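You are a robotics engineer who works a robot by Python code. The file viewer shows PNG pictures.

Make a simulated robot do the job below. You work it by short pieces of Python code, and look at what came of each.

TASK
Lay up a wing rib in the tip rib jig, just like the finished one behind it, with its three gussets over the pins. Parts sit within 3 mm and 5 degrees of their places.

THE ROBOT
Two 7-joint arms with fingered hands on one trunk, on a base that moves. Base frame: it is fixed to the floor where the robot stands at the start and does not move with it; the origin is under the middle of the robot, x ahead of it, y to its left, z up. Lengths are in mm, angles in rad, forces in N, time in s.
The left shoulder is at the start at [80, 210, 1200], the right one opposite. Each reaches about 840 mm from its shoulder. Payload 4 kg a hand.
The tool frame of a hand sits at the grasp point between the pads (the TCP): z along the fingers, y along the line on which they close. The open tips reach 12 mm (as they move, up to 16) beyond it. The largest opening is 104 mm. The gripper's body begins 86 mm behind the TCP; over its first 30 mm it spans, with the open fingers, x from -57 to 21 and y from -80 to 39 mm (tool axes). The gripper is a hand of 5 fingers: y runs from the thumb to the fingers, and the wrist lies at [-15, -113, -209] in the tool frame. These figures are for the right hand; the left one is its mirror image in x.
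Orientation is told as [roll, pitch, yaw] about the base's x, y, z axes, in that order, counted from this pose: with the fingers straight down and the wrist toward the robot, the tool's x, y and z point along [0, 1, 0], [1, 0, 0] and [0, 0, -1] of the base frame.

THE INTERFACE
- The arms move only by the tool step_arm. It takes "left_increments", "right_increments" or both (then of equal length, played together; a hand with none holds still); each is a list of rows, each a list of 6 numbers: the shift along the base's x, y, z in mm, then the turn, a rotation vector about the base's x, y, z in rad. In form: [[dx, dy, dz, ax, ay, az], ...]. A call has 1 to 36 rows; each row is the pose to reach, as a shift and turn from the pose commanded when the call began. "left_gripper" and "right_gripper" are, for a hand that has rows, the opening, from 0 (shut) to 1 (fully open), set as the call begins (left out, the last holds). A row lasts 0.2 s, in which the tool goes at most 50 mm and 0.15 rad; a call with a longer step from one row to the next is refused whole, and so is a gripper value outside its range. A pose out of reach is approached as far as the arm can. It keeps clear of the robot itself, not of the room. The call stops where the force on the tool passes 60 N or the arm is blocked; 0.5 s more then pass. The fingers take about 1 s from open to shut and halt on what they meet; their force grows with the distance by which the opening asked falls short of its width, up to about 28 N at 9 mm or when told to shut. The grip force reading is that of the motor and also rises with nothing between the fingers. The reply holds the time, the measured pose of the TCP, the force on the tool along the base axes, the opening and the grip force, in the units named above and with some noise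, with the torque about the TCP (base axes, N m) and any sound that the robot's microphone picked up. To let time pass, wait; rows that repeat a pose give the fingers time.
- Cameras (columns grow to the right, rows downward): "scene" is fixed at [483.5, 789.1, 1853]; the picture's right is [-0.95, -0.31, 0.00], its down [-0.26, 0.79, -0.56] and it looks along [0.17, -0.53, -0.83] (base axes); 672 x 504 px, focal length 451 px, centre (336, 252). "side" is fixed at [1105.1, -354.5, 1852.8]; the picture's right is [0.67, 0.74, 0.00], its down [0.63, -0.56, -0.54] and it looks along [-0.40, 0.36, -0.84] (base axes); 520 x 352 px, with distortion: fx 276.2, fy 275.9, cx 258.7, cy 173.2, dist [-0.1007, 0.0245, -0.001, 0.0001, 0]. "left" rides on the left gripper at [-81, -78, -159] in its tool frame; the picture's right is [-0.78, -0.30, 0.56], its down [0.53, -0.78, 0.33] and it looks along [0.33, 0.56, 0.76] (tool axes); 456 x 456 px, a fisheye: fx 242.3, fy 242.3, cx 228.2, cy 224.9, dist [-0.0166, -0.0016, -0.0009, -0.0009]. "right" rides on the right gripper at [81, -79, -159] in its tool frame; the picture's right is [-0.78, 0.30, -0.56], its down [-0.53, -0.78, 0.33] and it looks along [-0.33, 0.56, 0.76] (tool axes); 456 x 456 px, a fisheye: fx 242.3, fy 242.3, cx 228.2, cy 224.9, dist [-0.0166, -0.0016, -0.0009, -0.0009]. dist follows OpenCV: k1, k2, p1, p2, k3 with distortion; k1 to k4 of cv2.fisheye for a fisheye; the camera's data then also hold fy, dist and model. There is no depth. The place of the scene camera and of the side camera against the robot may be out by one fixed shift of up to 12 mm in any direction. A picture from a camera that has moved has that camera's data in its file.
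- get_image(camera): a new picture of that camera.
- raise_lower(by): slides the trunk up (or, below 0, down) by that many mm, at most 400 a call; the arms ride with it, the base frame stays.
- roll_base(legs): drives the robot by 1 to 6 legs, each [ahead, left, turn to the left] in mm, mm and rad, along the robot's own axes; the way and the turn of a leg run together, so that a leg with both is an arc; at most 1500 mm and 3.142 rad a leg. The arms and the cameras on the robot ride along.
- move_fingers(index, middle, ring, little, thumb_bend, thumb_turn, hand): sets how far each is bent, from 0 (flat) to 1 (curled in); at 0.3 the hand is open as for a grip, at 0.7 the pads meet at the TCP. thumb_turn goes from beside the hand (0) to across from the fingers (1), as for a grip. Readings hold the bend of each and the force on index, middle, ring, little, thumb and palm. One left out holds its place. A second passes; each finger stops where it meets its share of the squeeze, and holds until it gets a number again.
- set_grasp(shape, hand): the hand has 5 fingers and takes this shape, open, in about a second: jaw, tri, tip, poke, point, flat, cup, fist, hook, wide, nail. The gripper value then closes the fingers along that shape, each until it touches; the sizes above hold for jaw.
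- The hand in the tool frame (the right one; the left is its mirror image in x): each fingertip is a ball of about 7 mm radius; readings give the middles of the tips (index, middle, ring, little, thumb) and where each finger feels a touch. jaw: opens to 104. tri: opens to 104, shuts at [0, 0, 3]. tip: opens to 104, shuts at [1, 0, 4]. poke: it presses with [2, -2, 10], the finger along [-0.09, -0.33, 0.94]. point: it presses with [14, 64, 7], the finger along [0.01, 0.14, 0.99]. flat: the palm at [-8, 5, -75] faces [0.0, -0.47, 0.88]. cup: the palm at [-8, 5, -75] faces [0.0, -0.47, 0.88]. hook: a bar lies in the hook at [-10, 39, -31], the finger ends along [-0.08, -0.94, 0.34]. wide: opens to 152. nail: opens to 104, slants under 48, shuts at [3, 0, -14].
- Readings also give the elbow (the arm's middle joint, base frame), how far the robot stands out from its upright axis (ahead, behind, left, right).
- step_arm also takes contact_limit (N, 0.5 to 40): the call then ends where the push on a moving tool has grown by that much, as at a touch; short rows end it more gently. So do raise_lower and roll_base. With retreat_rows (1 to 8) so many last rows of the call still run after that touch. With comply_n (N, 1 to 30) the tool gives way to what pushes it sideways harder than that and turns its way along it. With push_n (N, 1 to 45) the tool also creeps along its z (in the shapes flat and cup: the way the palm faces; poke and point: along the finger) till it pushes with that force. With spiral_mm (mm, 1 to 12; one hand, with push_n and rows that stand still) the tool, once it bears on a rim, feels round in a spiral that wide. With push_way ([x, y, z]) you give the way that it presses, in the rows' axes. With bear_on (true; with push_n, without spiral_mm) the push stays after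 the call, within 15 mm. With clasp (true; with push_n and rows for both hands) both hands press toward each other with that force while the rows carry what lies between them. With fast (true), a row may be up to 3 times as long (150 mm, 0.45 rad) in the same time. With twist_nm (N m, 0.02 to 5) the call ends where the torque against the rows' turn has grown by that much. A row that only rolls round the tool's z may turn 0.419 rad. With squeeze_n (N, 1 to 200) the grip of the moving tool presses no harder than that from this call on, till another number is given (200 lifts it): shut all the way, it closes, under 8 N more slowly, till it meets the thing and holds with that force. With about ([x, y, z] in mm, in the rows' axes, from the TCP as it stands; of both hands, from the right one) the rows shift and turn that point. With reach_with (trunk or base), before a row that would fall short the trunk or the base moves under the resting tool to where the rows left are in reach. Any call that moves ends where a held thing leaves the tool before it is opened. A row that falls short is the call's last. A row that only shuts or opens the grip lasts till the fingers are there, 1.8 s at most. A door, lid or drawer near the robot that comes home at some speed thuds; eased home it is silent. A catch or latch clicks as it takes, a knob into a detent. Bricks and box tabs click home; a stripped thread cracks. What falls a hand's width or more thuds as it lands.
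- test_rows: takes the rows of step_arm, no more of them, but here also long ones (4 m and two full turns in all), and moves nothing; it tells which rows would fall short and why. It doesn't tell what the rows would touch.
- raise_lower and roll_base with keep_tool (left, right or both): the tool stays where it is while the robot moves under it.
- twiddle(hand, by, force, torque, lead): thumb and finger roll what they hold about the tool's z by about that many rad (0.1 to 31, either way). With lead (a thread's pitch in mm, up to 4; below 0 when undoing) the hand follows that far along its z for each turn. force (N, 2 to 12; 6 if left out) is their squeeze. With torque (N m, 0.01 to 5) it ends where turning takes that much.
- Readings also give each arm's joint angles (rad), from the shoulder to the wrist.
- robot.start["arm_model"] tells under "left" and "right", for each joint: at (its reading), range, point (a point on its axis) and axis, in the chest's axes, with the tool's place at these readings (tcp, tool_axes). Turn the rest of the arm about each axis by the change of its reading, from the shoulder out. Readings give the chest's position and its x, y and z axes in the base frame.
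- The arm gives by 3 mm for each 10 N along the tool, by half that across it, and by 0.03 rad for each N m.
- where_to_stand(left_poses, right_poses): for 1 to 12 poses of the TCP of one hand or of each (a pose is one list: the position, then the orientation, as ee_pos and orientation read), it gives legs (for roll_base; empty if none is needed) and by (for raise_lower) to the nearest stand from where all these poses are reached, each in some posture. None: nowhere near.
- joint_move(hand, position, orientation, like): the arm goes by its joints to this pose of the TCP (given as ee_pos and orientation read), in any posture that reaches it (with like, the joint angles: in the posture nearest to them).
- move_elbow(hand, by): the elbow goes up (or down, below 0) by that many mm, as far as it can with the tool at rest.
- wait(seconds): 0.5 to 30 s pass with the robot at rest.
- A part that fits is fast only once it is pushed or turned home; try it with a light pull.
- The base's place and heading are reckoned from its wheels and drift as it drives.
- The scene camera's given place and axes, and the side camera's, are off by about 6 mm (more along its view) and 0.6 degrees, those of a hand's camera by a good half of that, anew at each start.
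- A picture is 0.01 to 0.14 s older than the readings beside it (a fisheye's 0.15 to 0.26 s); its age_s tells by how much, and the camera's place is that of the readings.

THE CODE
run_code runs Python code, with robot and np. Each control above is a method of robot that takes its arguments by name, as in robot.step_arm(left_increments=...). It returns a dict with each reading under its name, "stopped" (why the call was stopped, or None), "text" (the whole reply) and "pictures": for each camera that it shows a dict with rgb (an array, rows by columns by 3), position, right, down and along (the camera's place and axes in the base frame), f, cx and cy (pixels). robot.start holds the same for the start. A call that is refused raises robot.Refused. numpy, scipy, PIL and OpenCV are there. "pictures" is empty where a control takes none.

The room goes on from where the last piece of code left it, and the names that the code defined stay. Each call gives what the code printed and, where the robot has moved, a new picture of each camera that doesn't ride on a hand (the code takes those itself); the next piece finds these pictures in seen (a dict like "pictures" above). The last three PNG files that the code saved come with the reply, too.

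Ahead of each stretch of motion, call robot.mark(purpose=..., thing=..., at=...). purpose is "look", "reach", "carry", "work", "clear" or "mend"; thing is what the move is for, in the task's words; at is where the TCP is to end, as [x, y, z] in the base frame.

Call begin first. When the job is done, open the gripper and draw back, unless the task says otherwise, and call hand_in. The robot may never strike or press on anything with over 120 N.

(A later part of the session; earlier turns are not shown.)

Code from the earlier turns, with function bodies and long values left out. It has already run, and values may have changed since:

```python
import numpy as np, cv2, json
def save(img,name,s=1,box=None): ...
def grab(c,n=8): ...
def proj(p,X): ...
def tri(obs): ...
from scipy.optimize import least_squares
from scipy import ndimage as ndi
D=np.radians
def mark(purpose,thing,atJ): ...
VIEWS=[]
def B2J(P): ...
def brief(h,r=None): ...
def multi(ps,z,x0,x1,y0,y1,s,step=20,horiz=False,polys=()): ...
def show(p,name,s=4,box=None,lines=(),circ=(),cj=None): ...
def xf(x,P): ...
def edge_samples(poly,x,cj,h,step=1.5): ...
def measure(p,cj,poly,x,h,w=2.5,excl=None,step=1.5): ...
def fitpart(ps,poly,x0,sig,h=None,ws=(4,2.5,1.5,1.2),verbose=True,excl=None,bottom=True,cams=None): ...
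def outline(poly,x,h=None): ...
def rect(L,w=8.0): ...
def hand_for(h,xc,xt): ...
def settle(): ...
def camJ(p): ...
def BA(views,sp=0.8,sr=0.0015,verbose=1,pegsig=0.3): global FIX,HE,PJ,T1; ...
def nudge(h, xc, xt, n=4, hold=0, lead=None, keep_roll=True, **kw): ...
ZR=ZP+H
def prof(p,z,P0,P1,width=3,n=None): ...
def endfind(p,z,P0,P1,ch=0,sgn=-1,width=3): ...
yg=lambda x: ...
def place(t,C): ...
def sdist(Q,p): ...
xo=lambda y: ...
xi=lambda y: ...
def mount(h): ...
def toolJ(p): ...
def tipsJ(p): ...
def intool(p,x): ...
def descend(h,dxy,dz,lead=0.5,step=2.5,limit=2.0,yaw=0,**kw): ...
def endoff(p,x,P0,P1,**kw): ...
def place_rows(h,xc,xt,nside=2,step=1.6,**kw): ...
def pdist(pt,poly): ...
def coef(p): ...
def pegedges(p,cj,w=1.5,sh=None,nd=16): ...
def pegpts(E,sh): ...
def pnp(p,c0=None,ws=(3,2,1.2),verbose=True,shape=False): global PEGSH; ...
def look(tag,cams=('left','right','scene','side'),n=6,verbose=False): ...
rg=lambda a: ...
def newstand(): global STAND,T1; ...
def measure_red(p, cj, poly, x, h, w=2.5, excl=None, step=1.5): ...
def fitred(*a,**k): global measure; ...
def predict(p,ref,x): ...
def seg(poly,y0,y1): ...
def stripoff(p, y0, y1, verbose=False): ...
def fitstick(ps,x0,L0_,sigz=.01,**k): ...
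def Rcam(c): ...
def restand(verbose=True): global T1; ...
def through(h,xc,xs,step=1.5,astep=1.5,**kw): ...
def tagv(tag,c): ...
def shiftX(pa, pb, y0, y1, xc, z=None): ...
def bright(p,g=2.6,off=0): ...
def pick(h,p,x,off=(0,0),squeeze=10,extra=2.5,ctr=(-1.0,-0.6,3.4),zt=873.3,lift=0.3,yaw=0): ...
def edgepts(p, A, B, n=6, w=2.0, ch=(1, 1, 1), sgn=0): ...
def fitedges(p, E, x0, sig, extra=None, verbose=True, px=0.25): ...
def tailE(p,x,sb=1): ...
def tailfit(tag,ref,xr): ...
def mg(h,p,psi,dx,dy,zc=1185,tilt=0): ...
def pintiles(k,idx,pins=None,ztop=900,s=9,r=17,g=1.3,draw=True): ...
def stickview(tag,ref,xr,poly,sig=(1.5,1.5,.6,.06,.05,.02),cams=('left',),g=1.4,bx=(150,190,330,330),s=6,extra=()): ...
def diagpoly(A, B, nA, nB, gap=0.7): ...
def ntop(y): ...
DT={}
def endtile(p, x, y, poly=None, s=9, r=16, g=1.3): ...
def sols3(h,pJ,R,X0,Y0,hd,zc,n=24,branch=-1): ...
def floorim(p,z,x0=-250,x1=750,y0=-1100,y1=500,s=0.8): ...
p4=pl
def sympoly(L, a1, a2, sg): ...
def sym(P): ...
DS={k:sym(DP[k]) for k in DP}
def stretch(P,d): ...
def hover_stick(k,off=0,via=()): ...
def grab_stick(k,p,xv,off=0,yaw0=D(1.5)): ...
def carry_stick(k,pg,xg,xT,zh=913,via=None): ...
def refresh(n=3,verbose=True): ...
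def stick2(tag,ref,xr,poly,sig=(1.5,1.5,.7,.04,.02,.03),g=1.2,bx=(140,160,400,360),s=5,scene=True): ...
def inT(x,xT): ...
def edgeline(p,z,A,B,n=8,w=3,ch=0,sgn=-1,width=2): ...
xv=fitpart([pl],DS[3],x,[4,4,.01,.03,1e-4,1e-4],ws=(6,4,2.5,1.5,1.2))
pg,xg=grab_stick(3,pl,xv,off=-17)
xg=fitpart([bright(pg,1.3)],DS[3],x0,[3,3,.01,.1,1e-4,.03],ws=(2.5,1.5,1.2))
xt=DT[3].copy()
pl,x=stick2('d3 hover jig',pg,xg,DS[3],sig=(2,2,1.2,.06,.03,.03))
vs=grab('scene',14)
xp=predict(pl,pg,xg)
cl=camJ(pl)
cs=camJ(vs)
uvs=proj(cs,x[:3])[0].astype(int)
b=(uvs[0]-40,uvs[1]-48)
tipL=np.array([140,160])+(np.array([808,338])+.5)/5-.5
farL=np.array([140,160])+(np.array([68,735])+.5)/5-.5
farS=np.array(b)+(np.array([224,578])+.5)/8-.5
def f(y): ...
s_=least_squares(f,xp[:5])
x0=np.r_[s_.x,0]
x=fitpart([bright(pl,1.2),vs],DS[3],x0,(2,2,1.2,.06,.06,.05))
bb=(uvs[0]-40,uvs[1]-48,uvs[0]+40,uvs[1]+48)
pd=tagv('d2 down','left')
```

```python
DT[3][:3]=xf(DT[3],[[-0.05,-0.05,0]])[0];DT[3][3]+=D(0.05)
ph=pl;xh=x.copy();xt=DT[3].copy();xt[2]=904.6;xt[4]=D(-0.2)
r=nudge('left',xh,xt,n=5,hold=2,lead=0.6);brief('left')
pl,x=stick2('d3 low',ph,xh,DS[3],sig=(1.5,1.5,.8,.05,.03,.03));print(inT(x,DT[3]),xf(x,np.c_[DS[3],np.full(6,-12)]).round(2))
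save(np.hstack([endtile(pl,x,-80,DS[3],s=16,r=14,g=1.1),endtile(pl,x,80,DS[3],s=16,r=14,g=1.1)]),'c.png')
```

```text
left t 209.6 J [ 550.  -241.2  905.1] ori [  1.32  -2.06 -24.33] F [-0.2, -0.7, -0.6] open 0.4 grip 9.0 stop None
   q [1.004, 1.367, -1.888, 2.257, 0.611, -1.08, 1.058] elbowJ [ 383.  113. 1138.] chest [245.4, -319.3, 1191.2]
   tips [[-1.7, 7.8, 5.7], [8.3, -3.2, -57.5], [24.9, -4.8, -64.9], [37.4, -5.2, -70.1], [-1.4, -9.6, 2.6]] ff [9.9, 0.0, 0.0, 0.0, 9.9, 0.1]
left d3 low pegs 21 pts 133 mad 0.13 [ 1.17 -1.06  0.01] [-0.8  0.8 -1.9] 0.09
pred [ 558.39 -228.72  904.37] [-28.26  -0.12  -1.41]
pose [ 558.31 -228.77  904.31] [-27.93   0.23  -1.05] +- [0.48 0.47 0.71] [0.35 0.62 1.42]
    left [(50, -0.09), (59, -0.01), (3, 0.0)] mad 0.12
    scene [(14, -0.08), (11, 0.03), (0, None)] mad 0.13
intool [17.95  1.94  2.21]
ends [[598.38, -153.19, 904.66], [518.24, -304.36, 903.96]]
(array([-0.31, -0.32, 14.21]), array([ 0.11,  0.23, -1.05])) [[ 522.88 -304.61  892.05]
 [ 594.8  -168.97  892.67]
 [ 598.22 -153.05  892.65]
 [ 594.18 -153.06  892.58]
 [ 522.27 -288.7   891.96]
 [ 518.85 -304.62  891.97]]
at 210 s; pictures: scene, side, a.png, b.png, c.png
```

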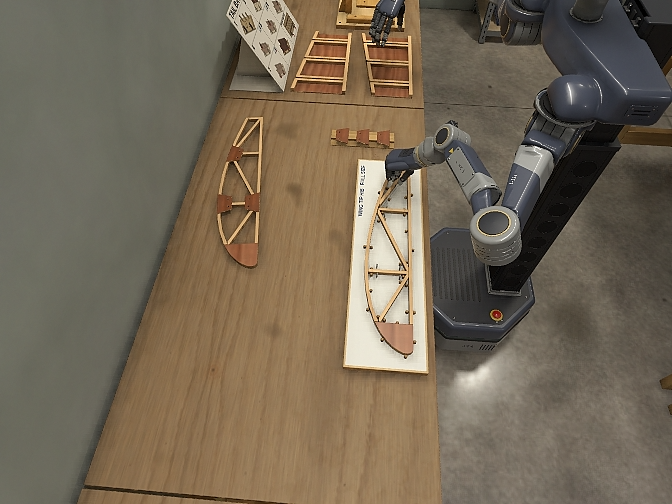

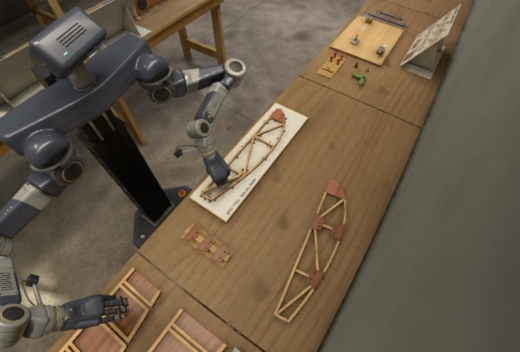

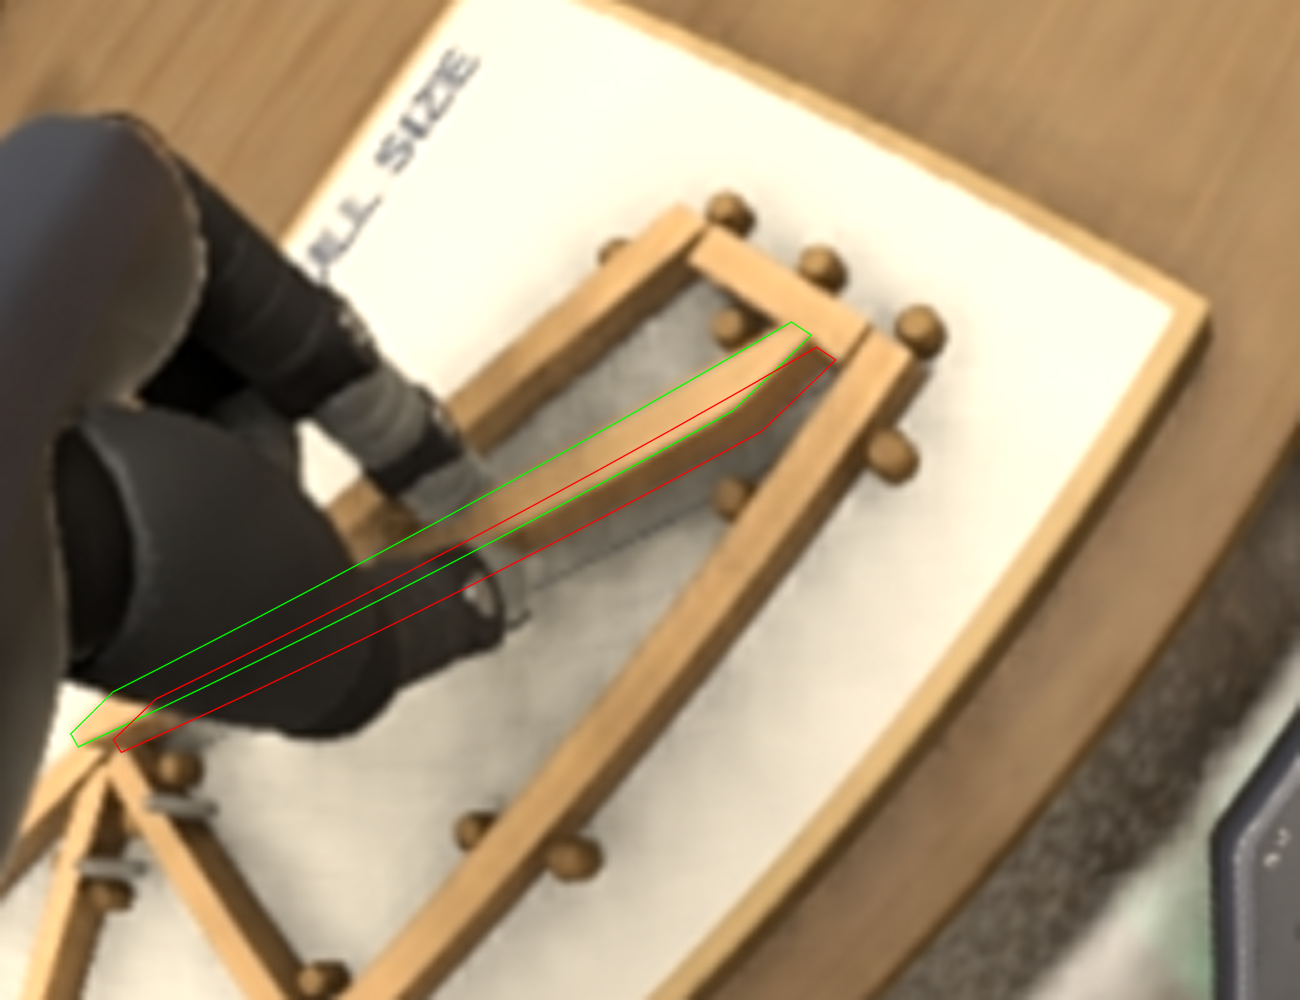

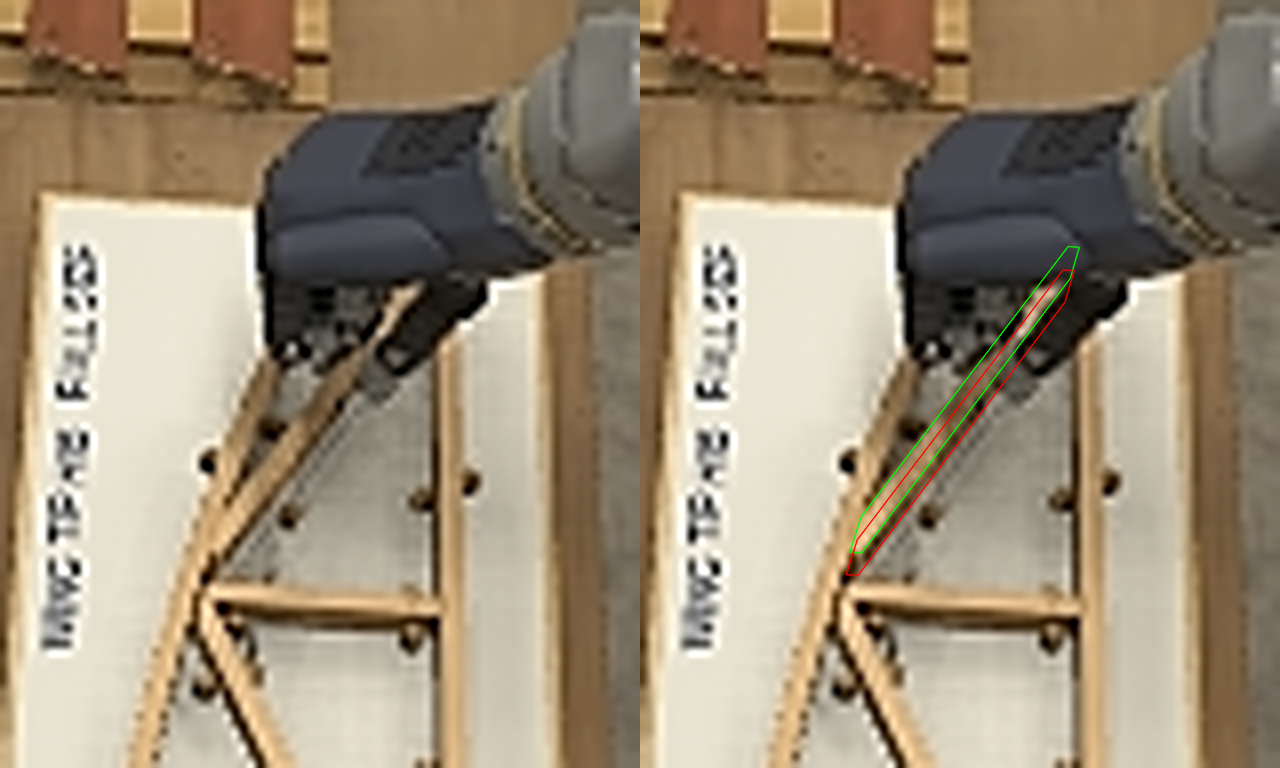

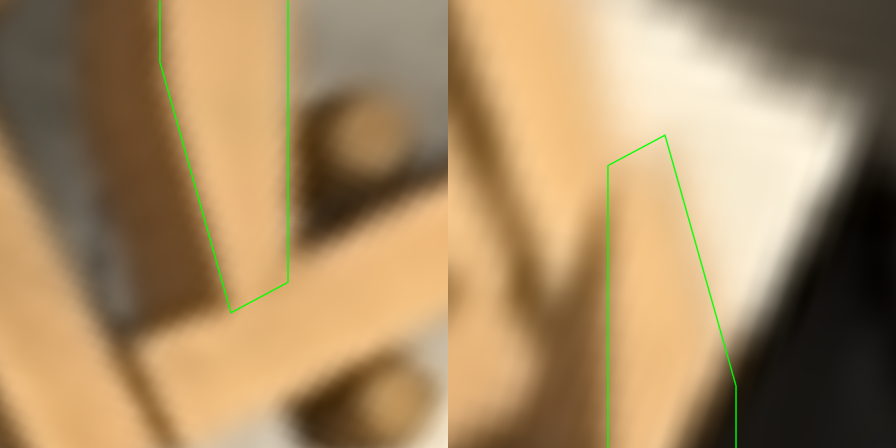

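```python
xh=x.copy();ph=pl
xt=xh.copy();xt[:3]=[xh[0]+0.3,xh[1]+0.4,ZR-1.3]
r=place_rows('left',xh,xt,nside=1,step=2.0,contact_limit=2.0);brief('left')
pl,x=stick2('d3 down',ph,xh,DS[3],sig=(1.5,1.5,.8,.05,.05,.03));print(inT(x,DT[3]),xf(x,np.c_[DS[3],np.full(6,-12)]).round(2))
```

```text
left t 212.1 J [ 549.4 -241.3  892.1] ori [  1.32  -2.01 -24.5 ] F [-0.1, -1.0, 0.6] open 0.4 grip 9.2 stop stopped in row 9 (left hand): the force on the tool changed by as much as was asked; the commanded pose now lies on the row's line, as far along as the tool got
   q [1.012, 1.33, -1.936, 2.236, 0.552, -1.061, 1.058] elbowJ [ 377.  112. 1129.] chest [245.3, -319.4, 1191.1]
   tips [[-1.7, 7.8, 5.7], [8.3, -3.2, -57.5], [24.9, -4.8, -64.9], [37.4, -5.2, -70.1], [-1.4, -9.6, 2.6]] ff [10.6, 0.1, 0.1, 0.0, 11.7, 0.0]
left d3 down pegs 19 pts 131 mad 0.15 [ 0.74 -1.61 -0.23] [-1.   1.  -2.3] 0.14
pred [ 558.37 -228.25  889.91] [-27.91   0.23  -1.04]
pose [ 558.51 -228.32  889.77] [-28.1   -0.24  -0.55] +- [0.46 0.39 0.72] [0.48 0.88 1.21]
    left [(53, -0.18), (59, -0.08), (21, -0.1)] mad 0.15
    scene [(15, -0.05), (14, -0.01), (1, 0.36)] mad 0.11
intool [17.93  2.09  2.36]
ends [[598.81, -152.86, 889.41], [518.21, -303.78, 890.13]]
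(array([-0.35,  0.18, -0.33]), array([-0.06, -0.24, -0.55])) [[ 522.72 -304.09  878.16]
 [ 595.04 -168.66  877.52]
 [ 598.51 -152.75  877.41]
 [ 594.47 -152.75  877.38]
 [ 522.15 -288.18  878.03]
 [ 518.68 -304.09  878.13]]
at 212 s; pictures: scene, side, a.png, b.png
```

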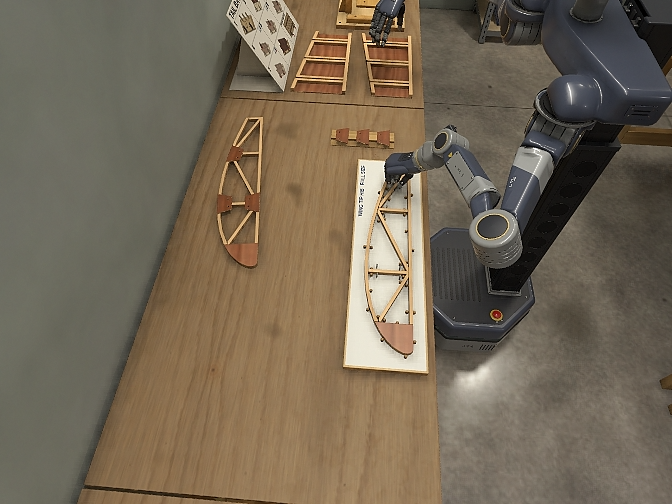

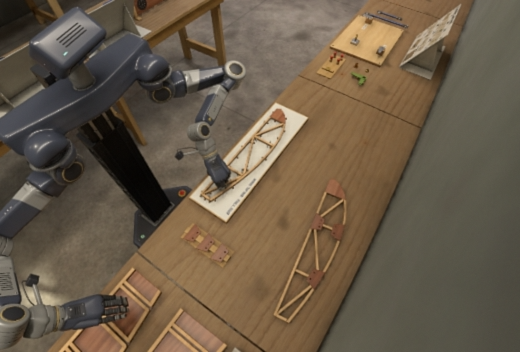

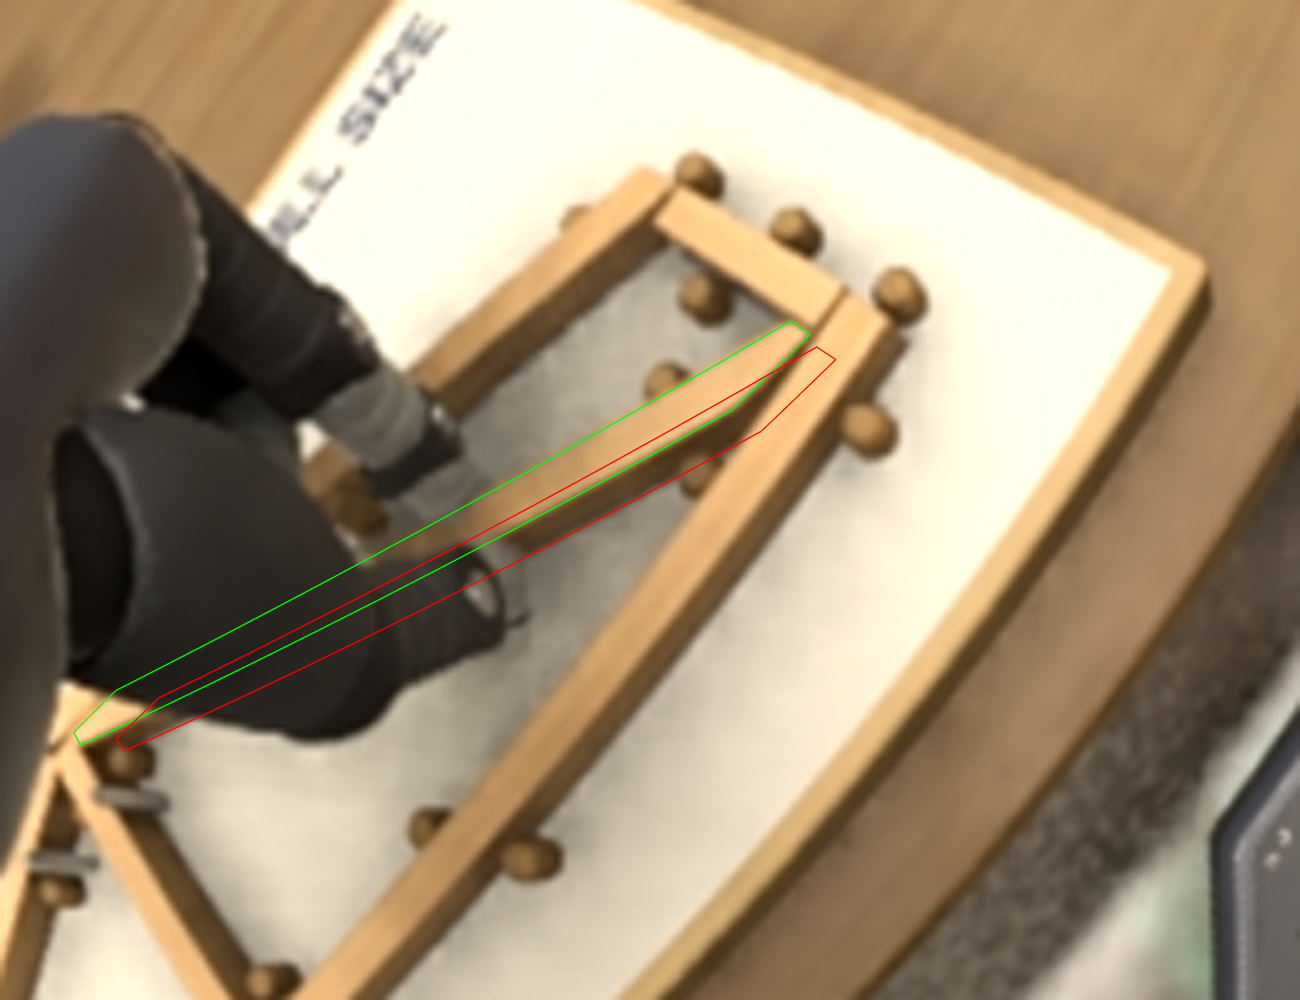

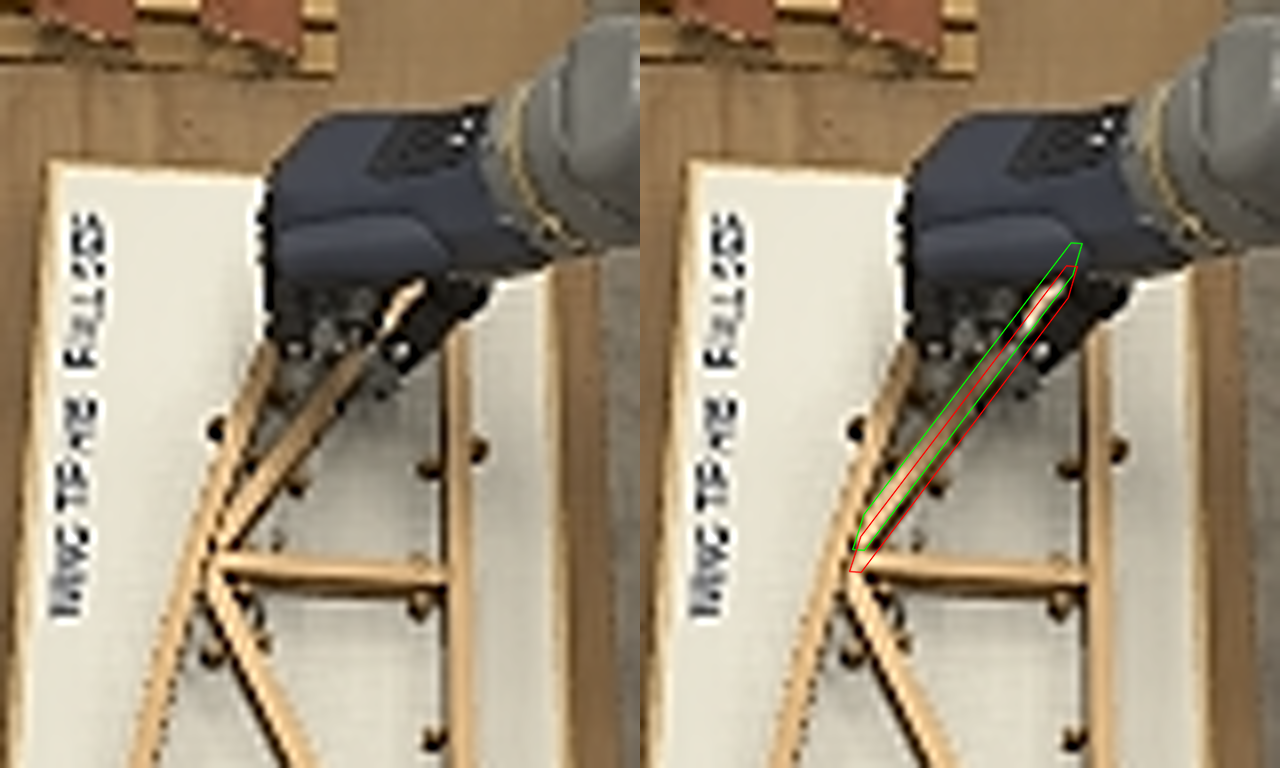

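```python
GV=[p4,tagv('d2 hover','left'),tagv('d2 gripped','left'),tagv('d3 hover','left'),tagv('d3 gripped','left'),tagv('d3 hover jig','left'),tagv('d3 down','left'),VIEWS[32],VIEWS[34]]
ims=[multi([p],877,555,765,-500,-405,4,step=10) for p in (GV[0],GV[1],GV[3],GV[5],GV[7])]
save(np.hstack(ims),'a.png')
def darkspot(p,X,r=4.5,n=3):
    c=camJ(p);uv=proj(c,X)[0];sc_=p['f']/np.linalg.norm(np.asarray(X)-c['position']);g=p['f32'][:,:,0]
    for it in range(n):
        R=int(r*sc_+3);u0,v0=np.round(uv).astype(int)
        if min(u0,v0)<R+1 or max(u0,v0)>454-R: return None
        U,V=np.meshgrid(np.arange(u0-R,u0+R+1),np.arange(v0-R,v0+R+1));d=np.hypot(U-uv[0],V-uv[1]);w=g[V,U]
        bg=np.median(w[(d>r*sc_*0.85)&(d<r*sc_+1.5)]);lo=w[d<r*sc_].min()
        if bg-lo<15: return None
        k=np.clip((bg-w)/(bg-lo),0.15,0.6)-0.15;k*=d<r*sc_;uv=np.array([(k*U).sum(),(k*V).sum()])/k.sum()
    return uv
for X in (599,663.5,728):
    for Y in (-465,-439):
        obs=[(camJ(p),darkspot(p,[X,Y,877])) for p in (GV[0],GV[1],GV[2],GV[5],GV[6],GV[7],GV[8])];obs=[o for o in obs if o[1] is not None]
        if len(obs)>1: P_,r_=tri(obs);print(P_.round(2),len(obs),[a.tolist() for a in r_])
```

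```text
[ 599.8  -465.49  873.46] 5 [[0.1, 0.1], [-0.2, 0.1], [0.1, 0.2], [0.1, -0.2], [0.0, -0.2]]
[ 599.99 -438.66  873.35] 5 [[-0.0, 0.0], [0.2, 0.1], [-0.1, 0.0], [-0.2, -0.1], [0.2, -0.1]]
[ 664.4  -465.7   873.37] 6 [[0.2, -0.1], [0.2, -0.0], [0.1, -0.1], [-0.3, 0.2], [-0.1, -0.0], [0.1, 0.1]]
[ 664.38 -438.31  873.68] 7 [[0.4, -0.2], [-0.0, 0.3], [0.1, 0.1], [-0.1, 0.0], [-0.0, 0.1], [-0.2, -0.1], [-0.1, 0.0]]
[ 729.19 -465.49  873.27] 7 [[-0.2, -0.2], [0.1, 0.1], [0.2, -0.2], [0.2, -0.1], [-0.7, 0.2], [0.2, 0.1], [0.3, 0.1]]
[ 729.38 -438.57  873.1 ] 7 [[0.4, -0.2], [0.3, 0.3], [0.0, 0.0], [-0.3, 0.1], [-0.2, 0.3], [-0.1, -0.2], [-0.1, 0.1]]
at 212 s; pictures: a.png
```

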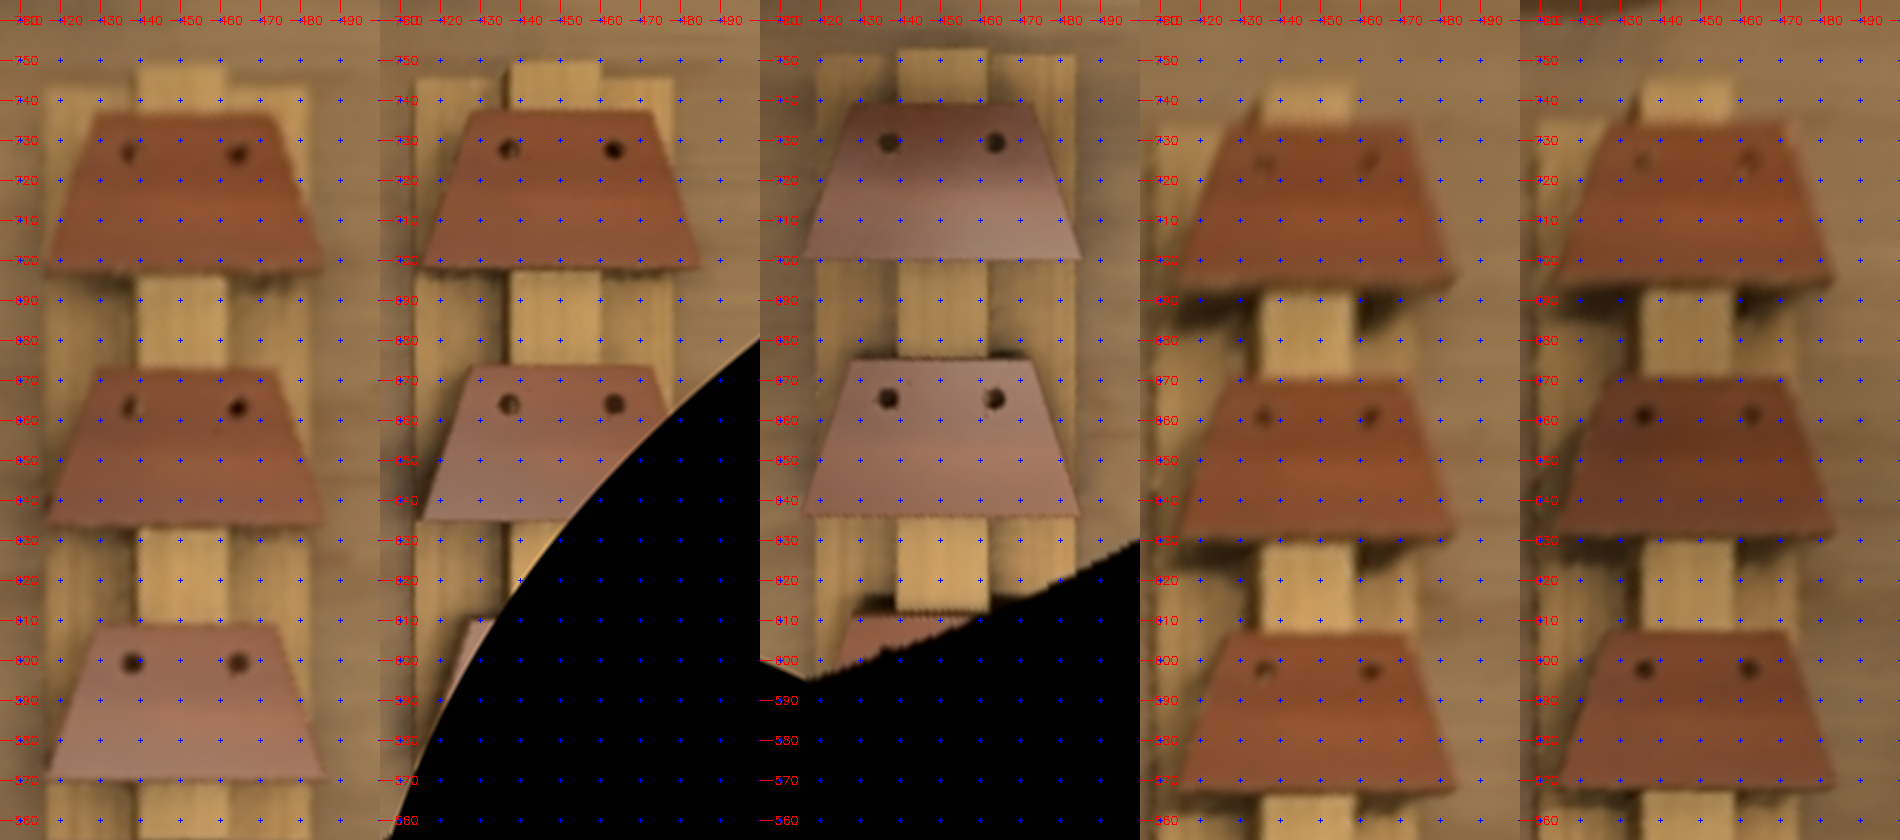

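```python
ZG=873.4
ims=[multi([p],ZG,620,760,-495,-410,7,step=10) for p in (GV[0],GV[1],GV[2])]
save(np.hstack(ims),'a.png')
ims=[]
for p,X in ((GV[5],[585,-452,872]),(GV[6],[585,-452,872]),(VIEWS[72],[580,-452,872]),(GV[2],[715,-452,872])):
    uv=proj(camJ(p),X)[0].astype(int);r=38;bx=(max(0,uv[0]-r),max(0,uv[1]-r),max(0,uv[0]-r)+2*r,max(0,uv[1]-r)+2*r);print(bx,camJ(p)['position'].round(0));im=show(bright(p,1.4),None,10,box=bx);ims.append(np.pad(im,((0,760-im.shape[0]),(0,760-im.shape[1]),(0,0))))
save(np.vstack([np.hstack(ims[:2]),np.hstack(ims[2:])]),'b.png')
```

```text
(np.int64(308), np.int64(76), np.int64(384), np.int64(152)) [ 438. -291. 1082.]
(np.int64(293), np.int64(54), np.int64(369), np.int64(130)) [ 434. -288. 1049.]
(np.int64(160), np.int64(158), np.int64(236), np.int64(234)) [ 420. -220. 1056.]
(np.int64(361), np.int64(105), np.int64(437), np.int64(181)) [ 630. -362. 1036.]
at 212 s; pictures: a.png, b.png
```

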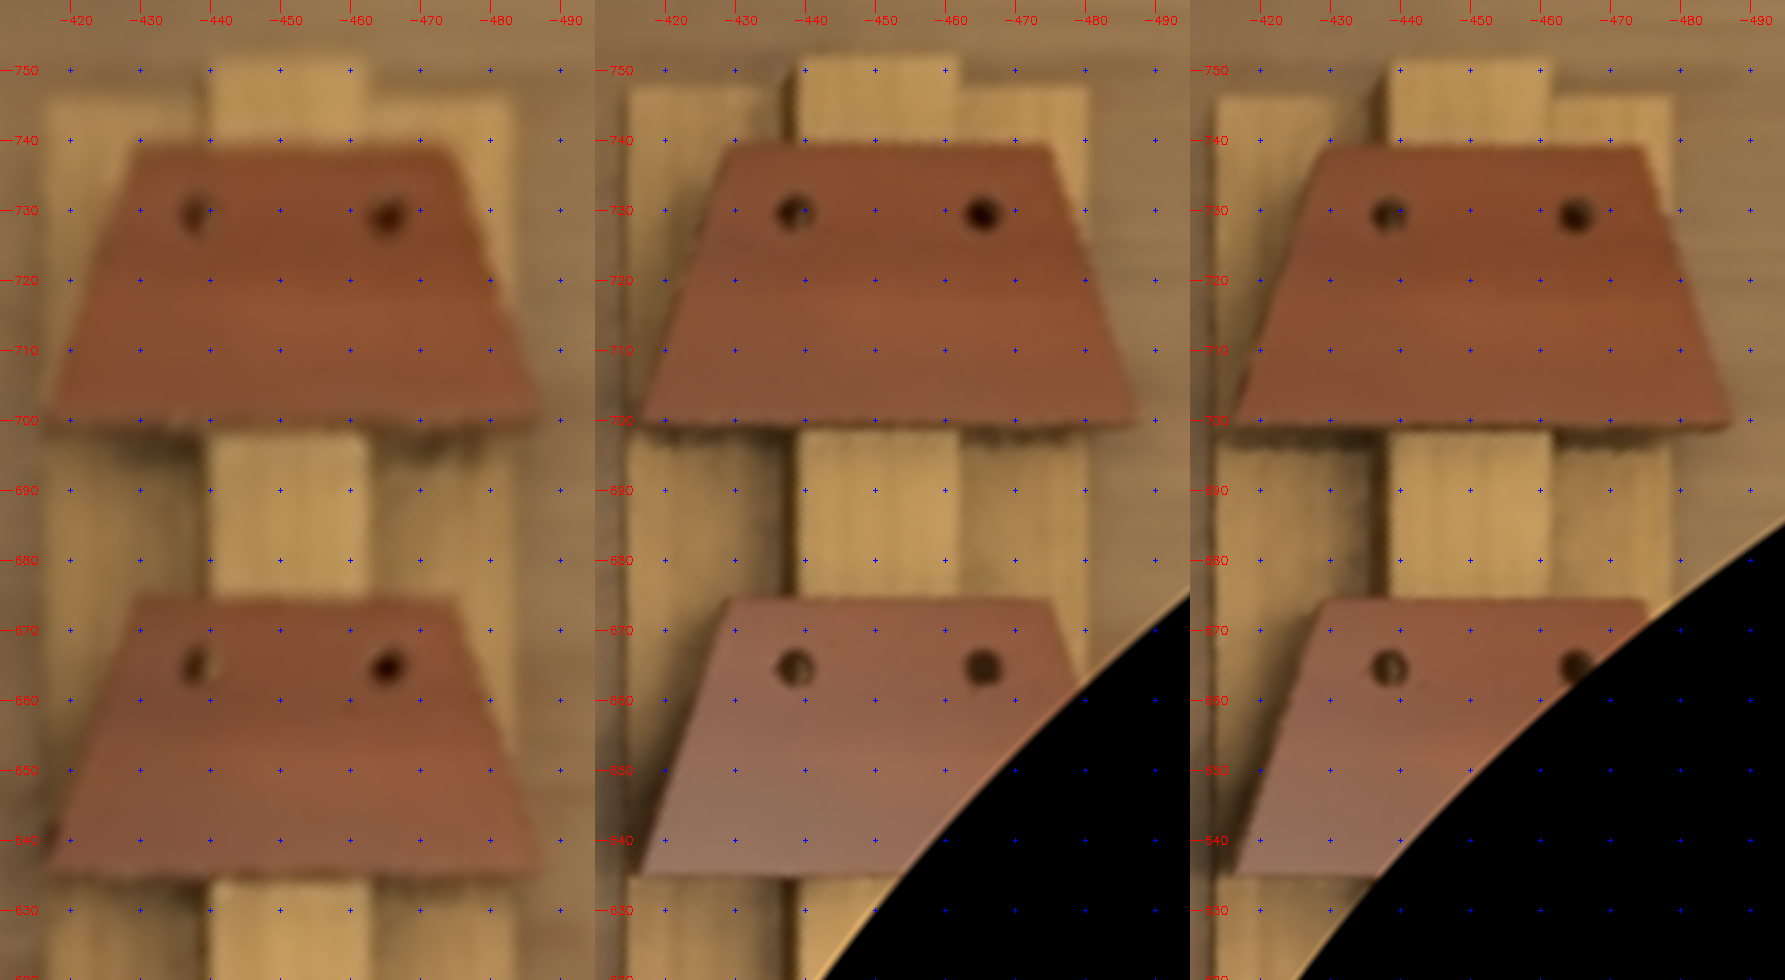

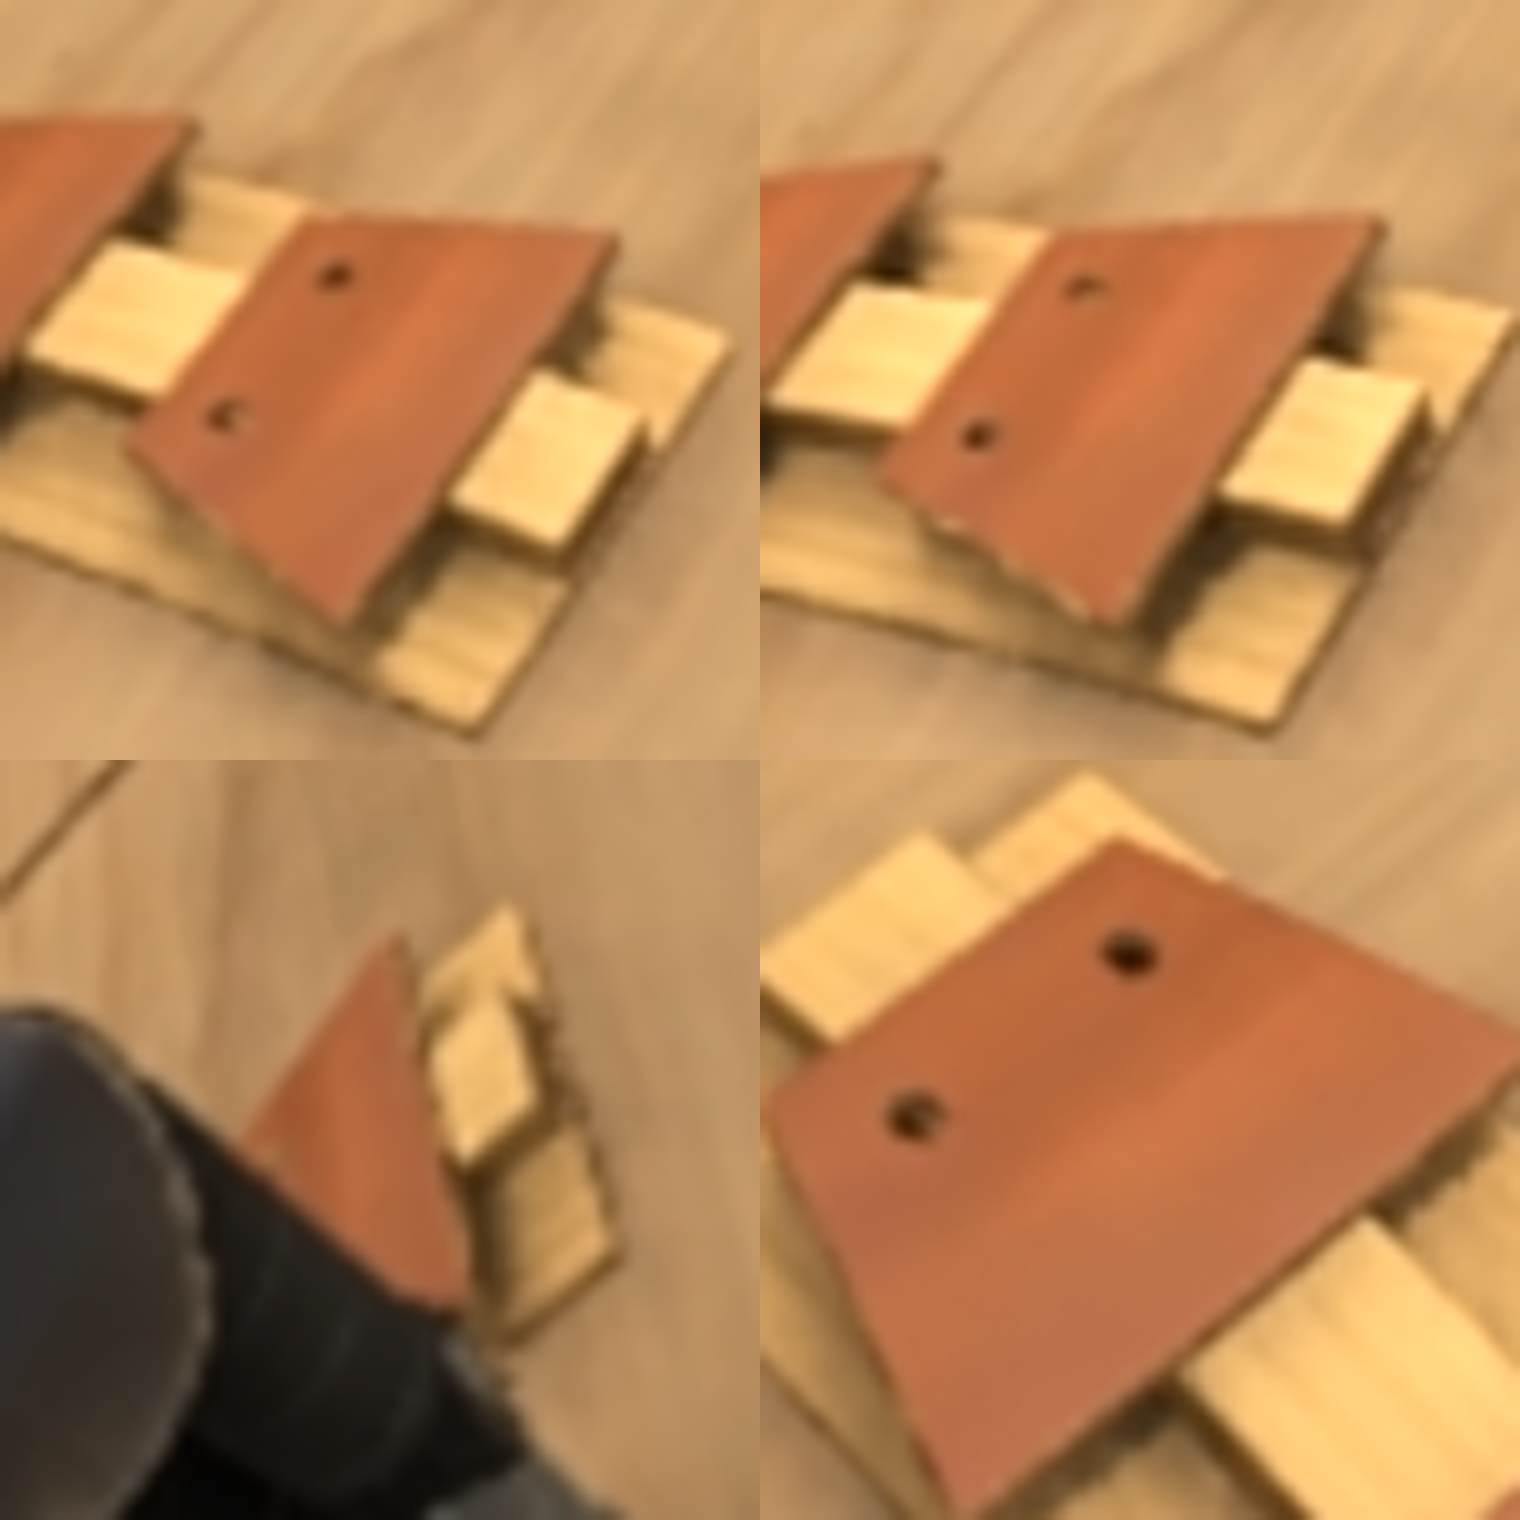

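```python
def coefs(p):
    if 'coef' not in p: p['coef']=[ndi.spline_filter(p['f32'][:,:,c].astype(np.float64)) for c in range(3)]
    return p['coef']
def samp(p,uv): return np.stack([ndi.map_coordinates(c,[uv[:,1],uv[:,0]],order=3,prefilter=False) for c in coefs(p)],-1)
def pinobs(p,P,zs=np.arange(881,895.1,1.5)):
    c=camJ(p);out=[];d=np.linalg.norm(np.r_[P,888]-c['position']);sc_=p['f']/d
    if d>340: return out
    for z in zs:
        a,b=proj(c,[[*P,z],[*P,z+1]]);t=b-a
        if np.linalg.norm(t)<0.2 or np.hypot(a[0]-228,a[1]-225)>245 or a.min()<8 or a.max()>447: continue
        t/=np.linalg.norm(t);n=np.array([-t[1],t[0]]);W=1.7*sc_+2.2;s=np.arange(-W-1,W+1.01,.1);I=samp(p,a+s[:,None]*n)
        l,r=I[:8].mean(0),I[-8:].mean(0)
        if min(l[2]/l[0],r[2]/r[0])<0.72 or min(l[1],r[1])<70 or abs(l[1]-r[1])>0.2*l[1]: continue
        bg=np.linspace(l[1],r[1],len(s));k=1-I[:,1]/bg;i=np.argmax(k)
        if k[i]<0.15 or abs(s[i])>2 or (I[:,2]/I[:,0]).min()<0.66: continue
        m=k>k[i]/2;lab,_=ndi.label(m);m=lab==lab[i];w=m.sum()*.1/sc_
        if not 1.8<w<4.8: continue
        out.append((a+s[m].mean()*n,n,z,w,sc_))
    return out
LV=[p for p in VIEWS if p['cam']=='left' and len(p.get('E',[]))>100]
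PIN=np.array([[539.8,38.0],[539.8,65],[597.5,38.0],[597.5,65],[581,-129],[576,-155]],float)
for k in range(6):
    for it in range(3):
        O=[(p,o) for p in LV for o in [pinobs(p,PIN[k])] if len(o)>=2]
        def f(P): return np.array([np.median([(proj(camJ(p),[[*P,z]])[0]-uv)@n/sc_ for uv,n,z,w,sc_ in o]) for p,o in O])
        s_=least_squares(f,PIN[k],loss='soft_l1',f_scale=0.25);PIN[k]=s_.x
    C=np.linalg.inv(s_.jac.T@s_.jac)*0.25**2
    print(k,PIN[k].round(2),'+-',np.sqrt(np.diag(C)).round(2),len(O),'w',np.median([a[3] for p,o in O for a in o if a[4]>0.95]).round(2),s_.fun.round(1))
print([np.linalg.norm(PIN[i]-PIN[i+1]).round(2) for i in (0,2,4)])
ix={p.get('tag'):i for i,p in enumerate(VIEWS) if p['cam']=='left'}
save(np.vstack([pintiles(k,[ix['d1 hover jig'],ix['d1 down3'],62,28,77],PIN,ztop=898,r=15,s=10) for k in range(4)]),'a.png')
save(np.vstack([pintiles(k,[16,ix['d2 down'],ix['d3 down'],ix['v2 hover jig'],34],PIN,ztop=898,r=15,s=10) for k in (4,5)]),'b.png')
```

```text
0 [539.94  38.2 ] +- [0.13 0.14] 13 w 3.46 [ 0.3  0.1 -0.   0.1  0.   0.   0.1  0.4  0.   0.1  0.  -0.   0. ]
1 [539.54  65.13] +- [0.79 0.85] 4 w 3.88 [ 0.1 -0.2 -0.   0. ]
2 [597.69  36.87] +- [0.17 0.18] 7 w 3.69 [ 0.1 -0.1  0.   0.  -0.  -0.2  0.2]
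numpy/_core/fromnumeric.py:3860: RuntimeWarning: Mean of empty slice.
  return _methods._mean(a, axis=axis, dtype=dtype,
numpy/_core/_methods.py:144: RuntimeWarning: invalid value encountered in scalar divide
  ret = ret.dtype.type(ret / rcount)
3 [596.64  63.65] +- [0.21 0.67] 4 w nan [ 0.  0. -0. -0.]
4 [ 582.21 -128.54] +- [0.75 0.23] 7 w 3.81 [-0.1 -0.   0.   0.1  0.  -0.   0. ]
5 [ 576.31 -155.05] +- [0.21 0.22] 5 w 3.94 [-0.2  0.1 -0.3  0.3  0. ]
[np.float64(26.93), np.float64(26.8), np.float64(27.16)]
at 212 s; pictures: a.png, b.png
```

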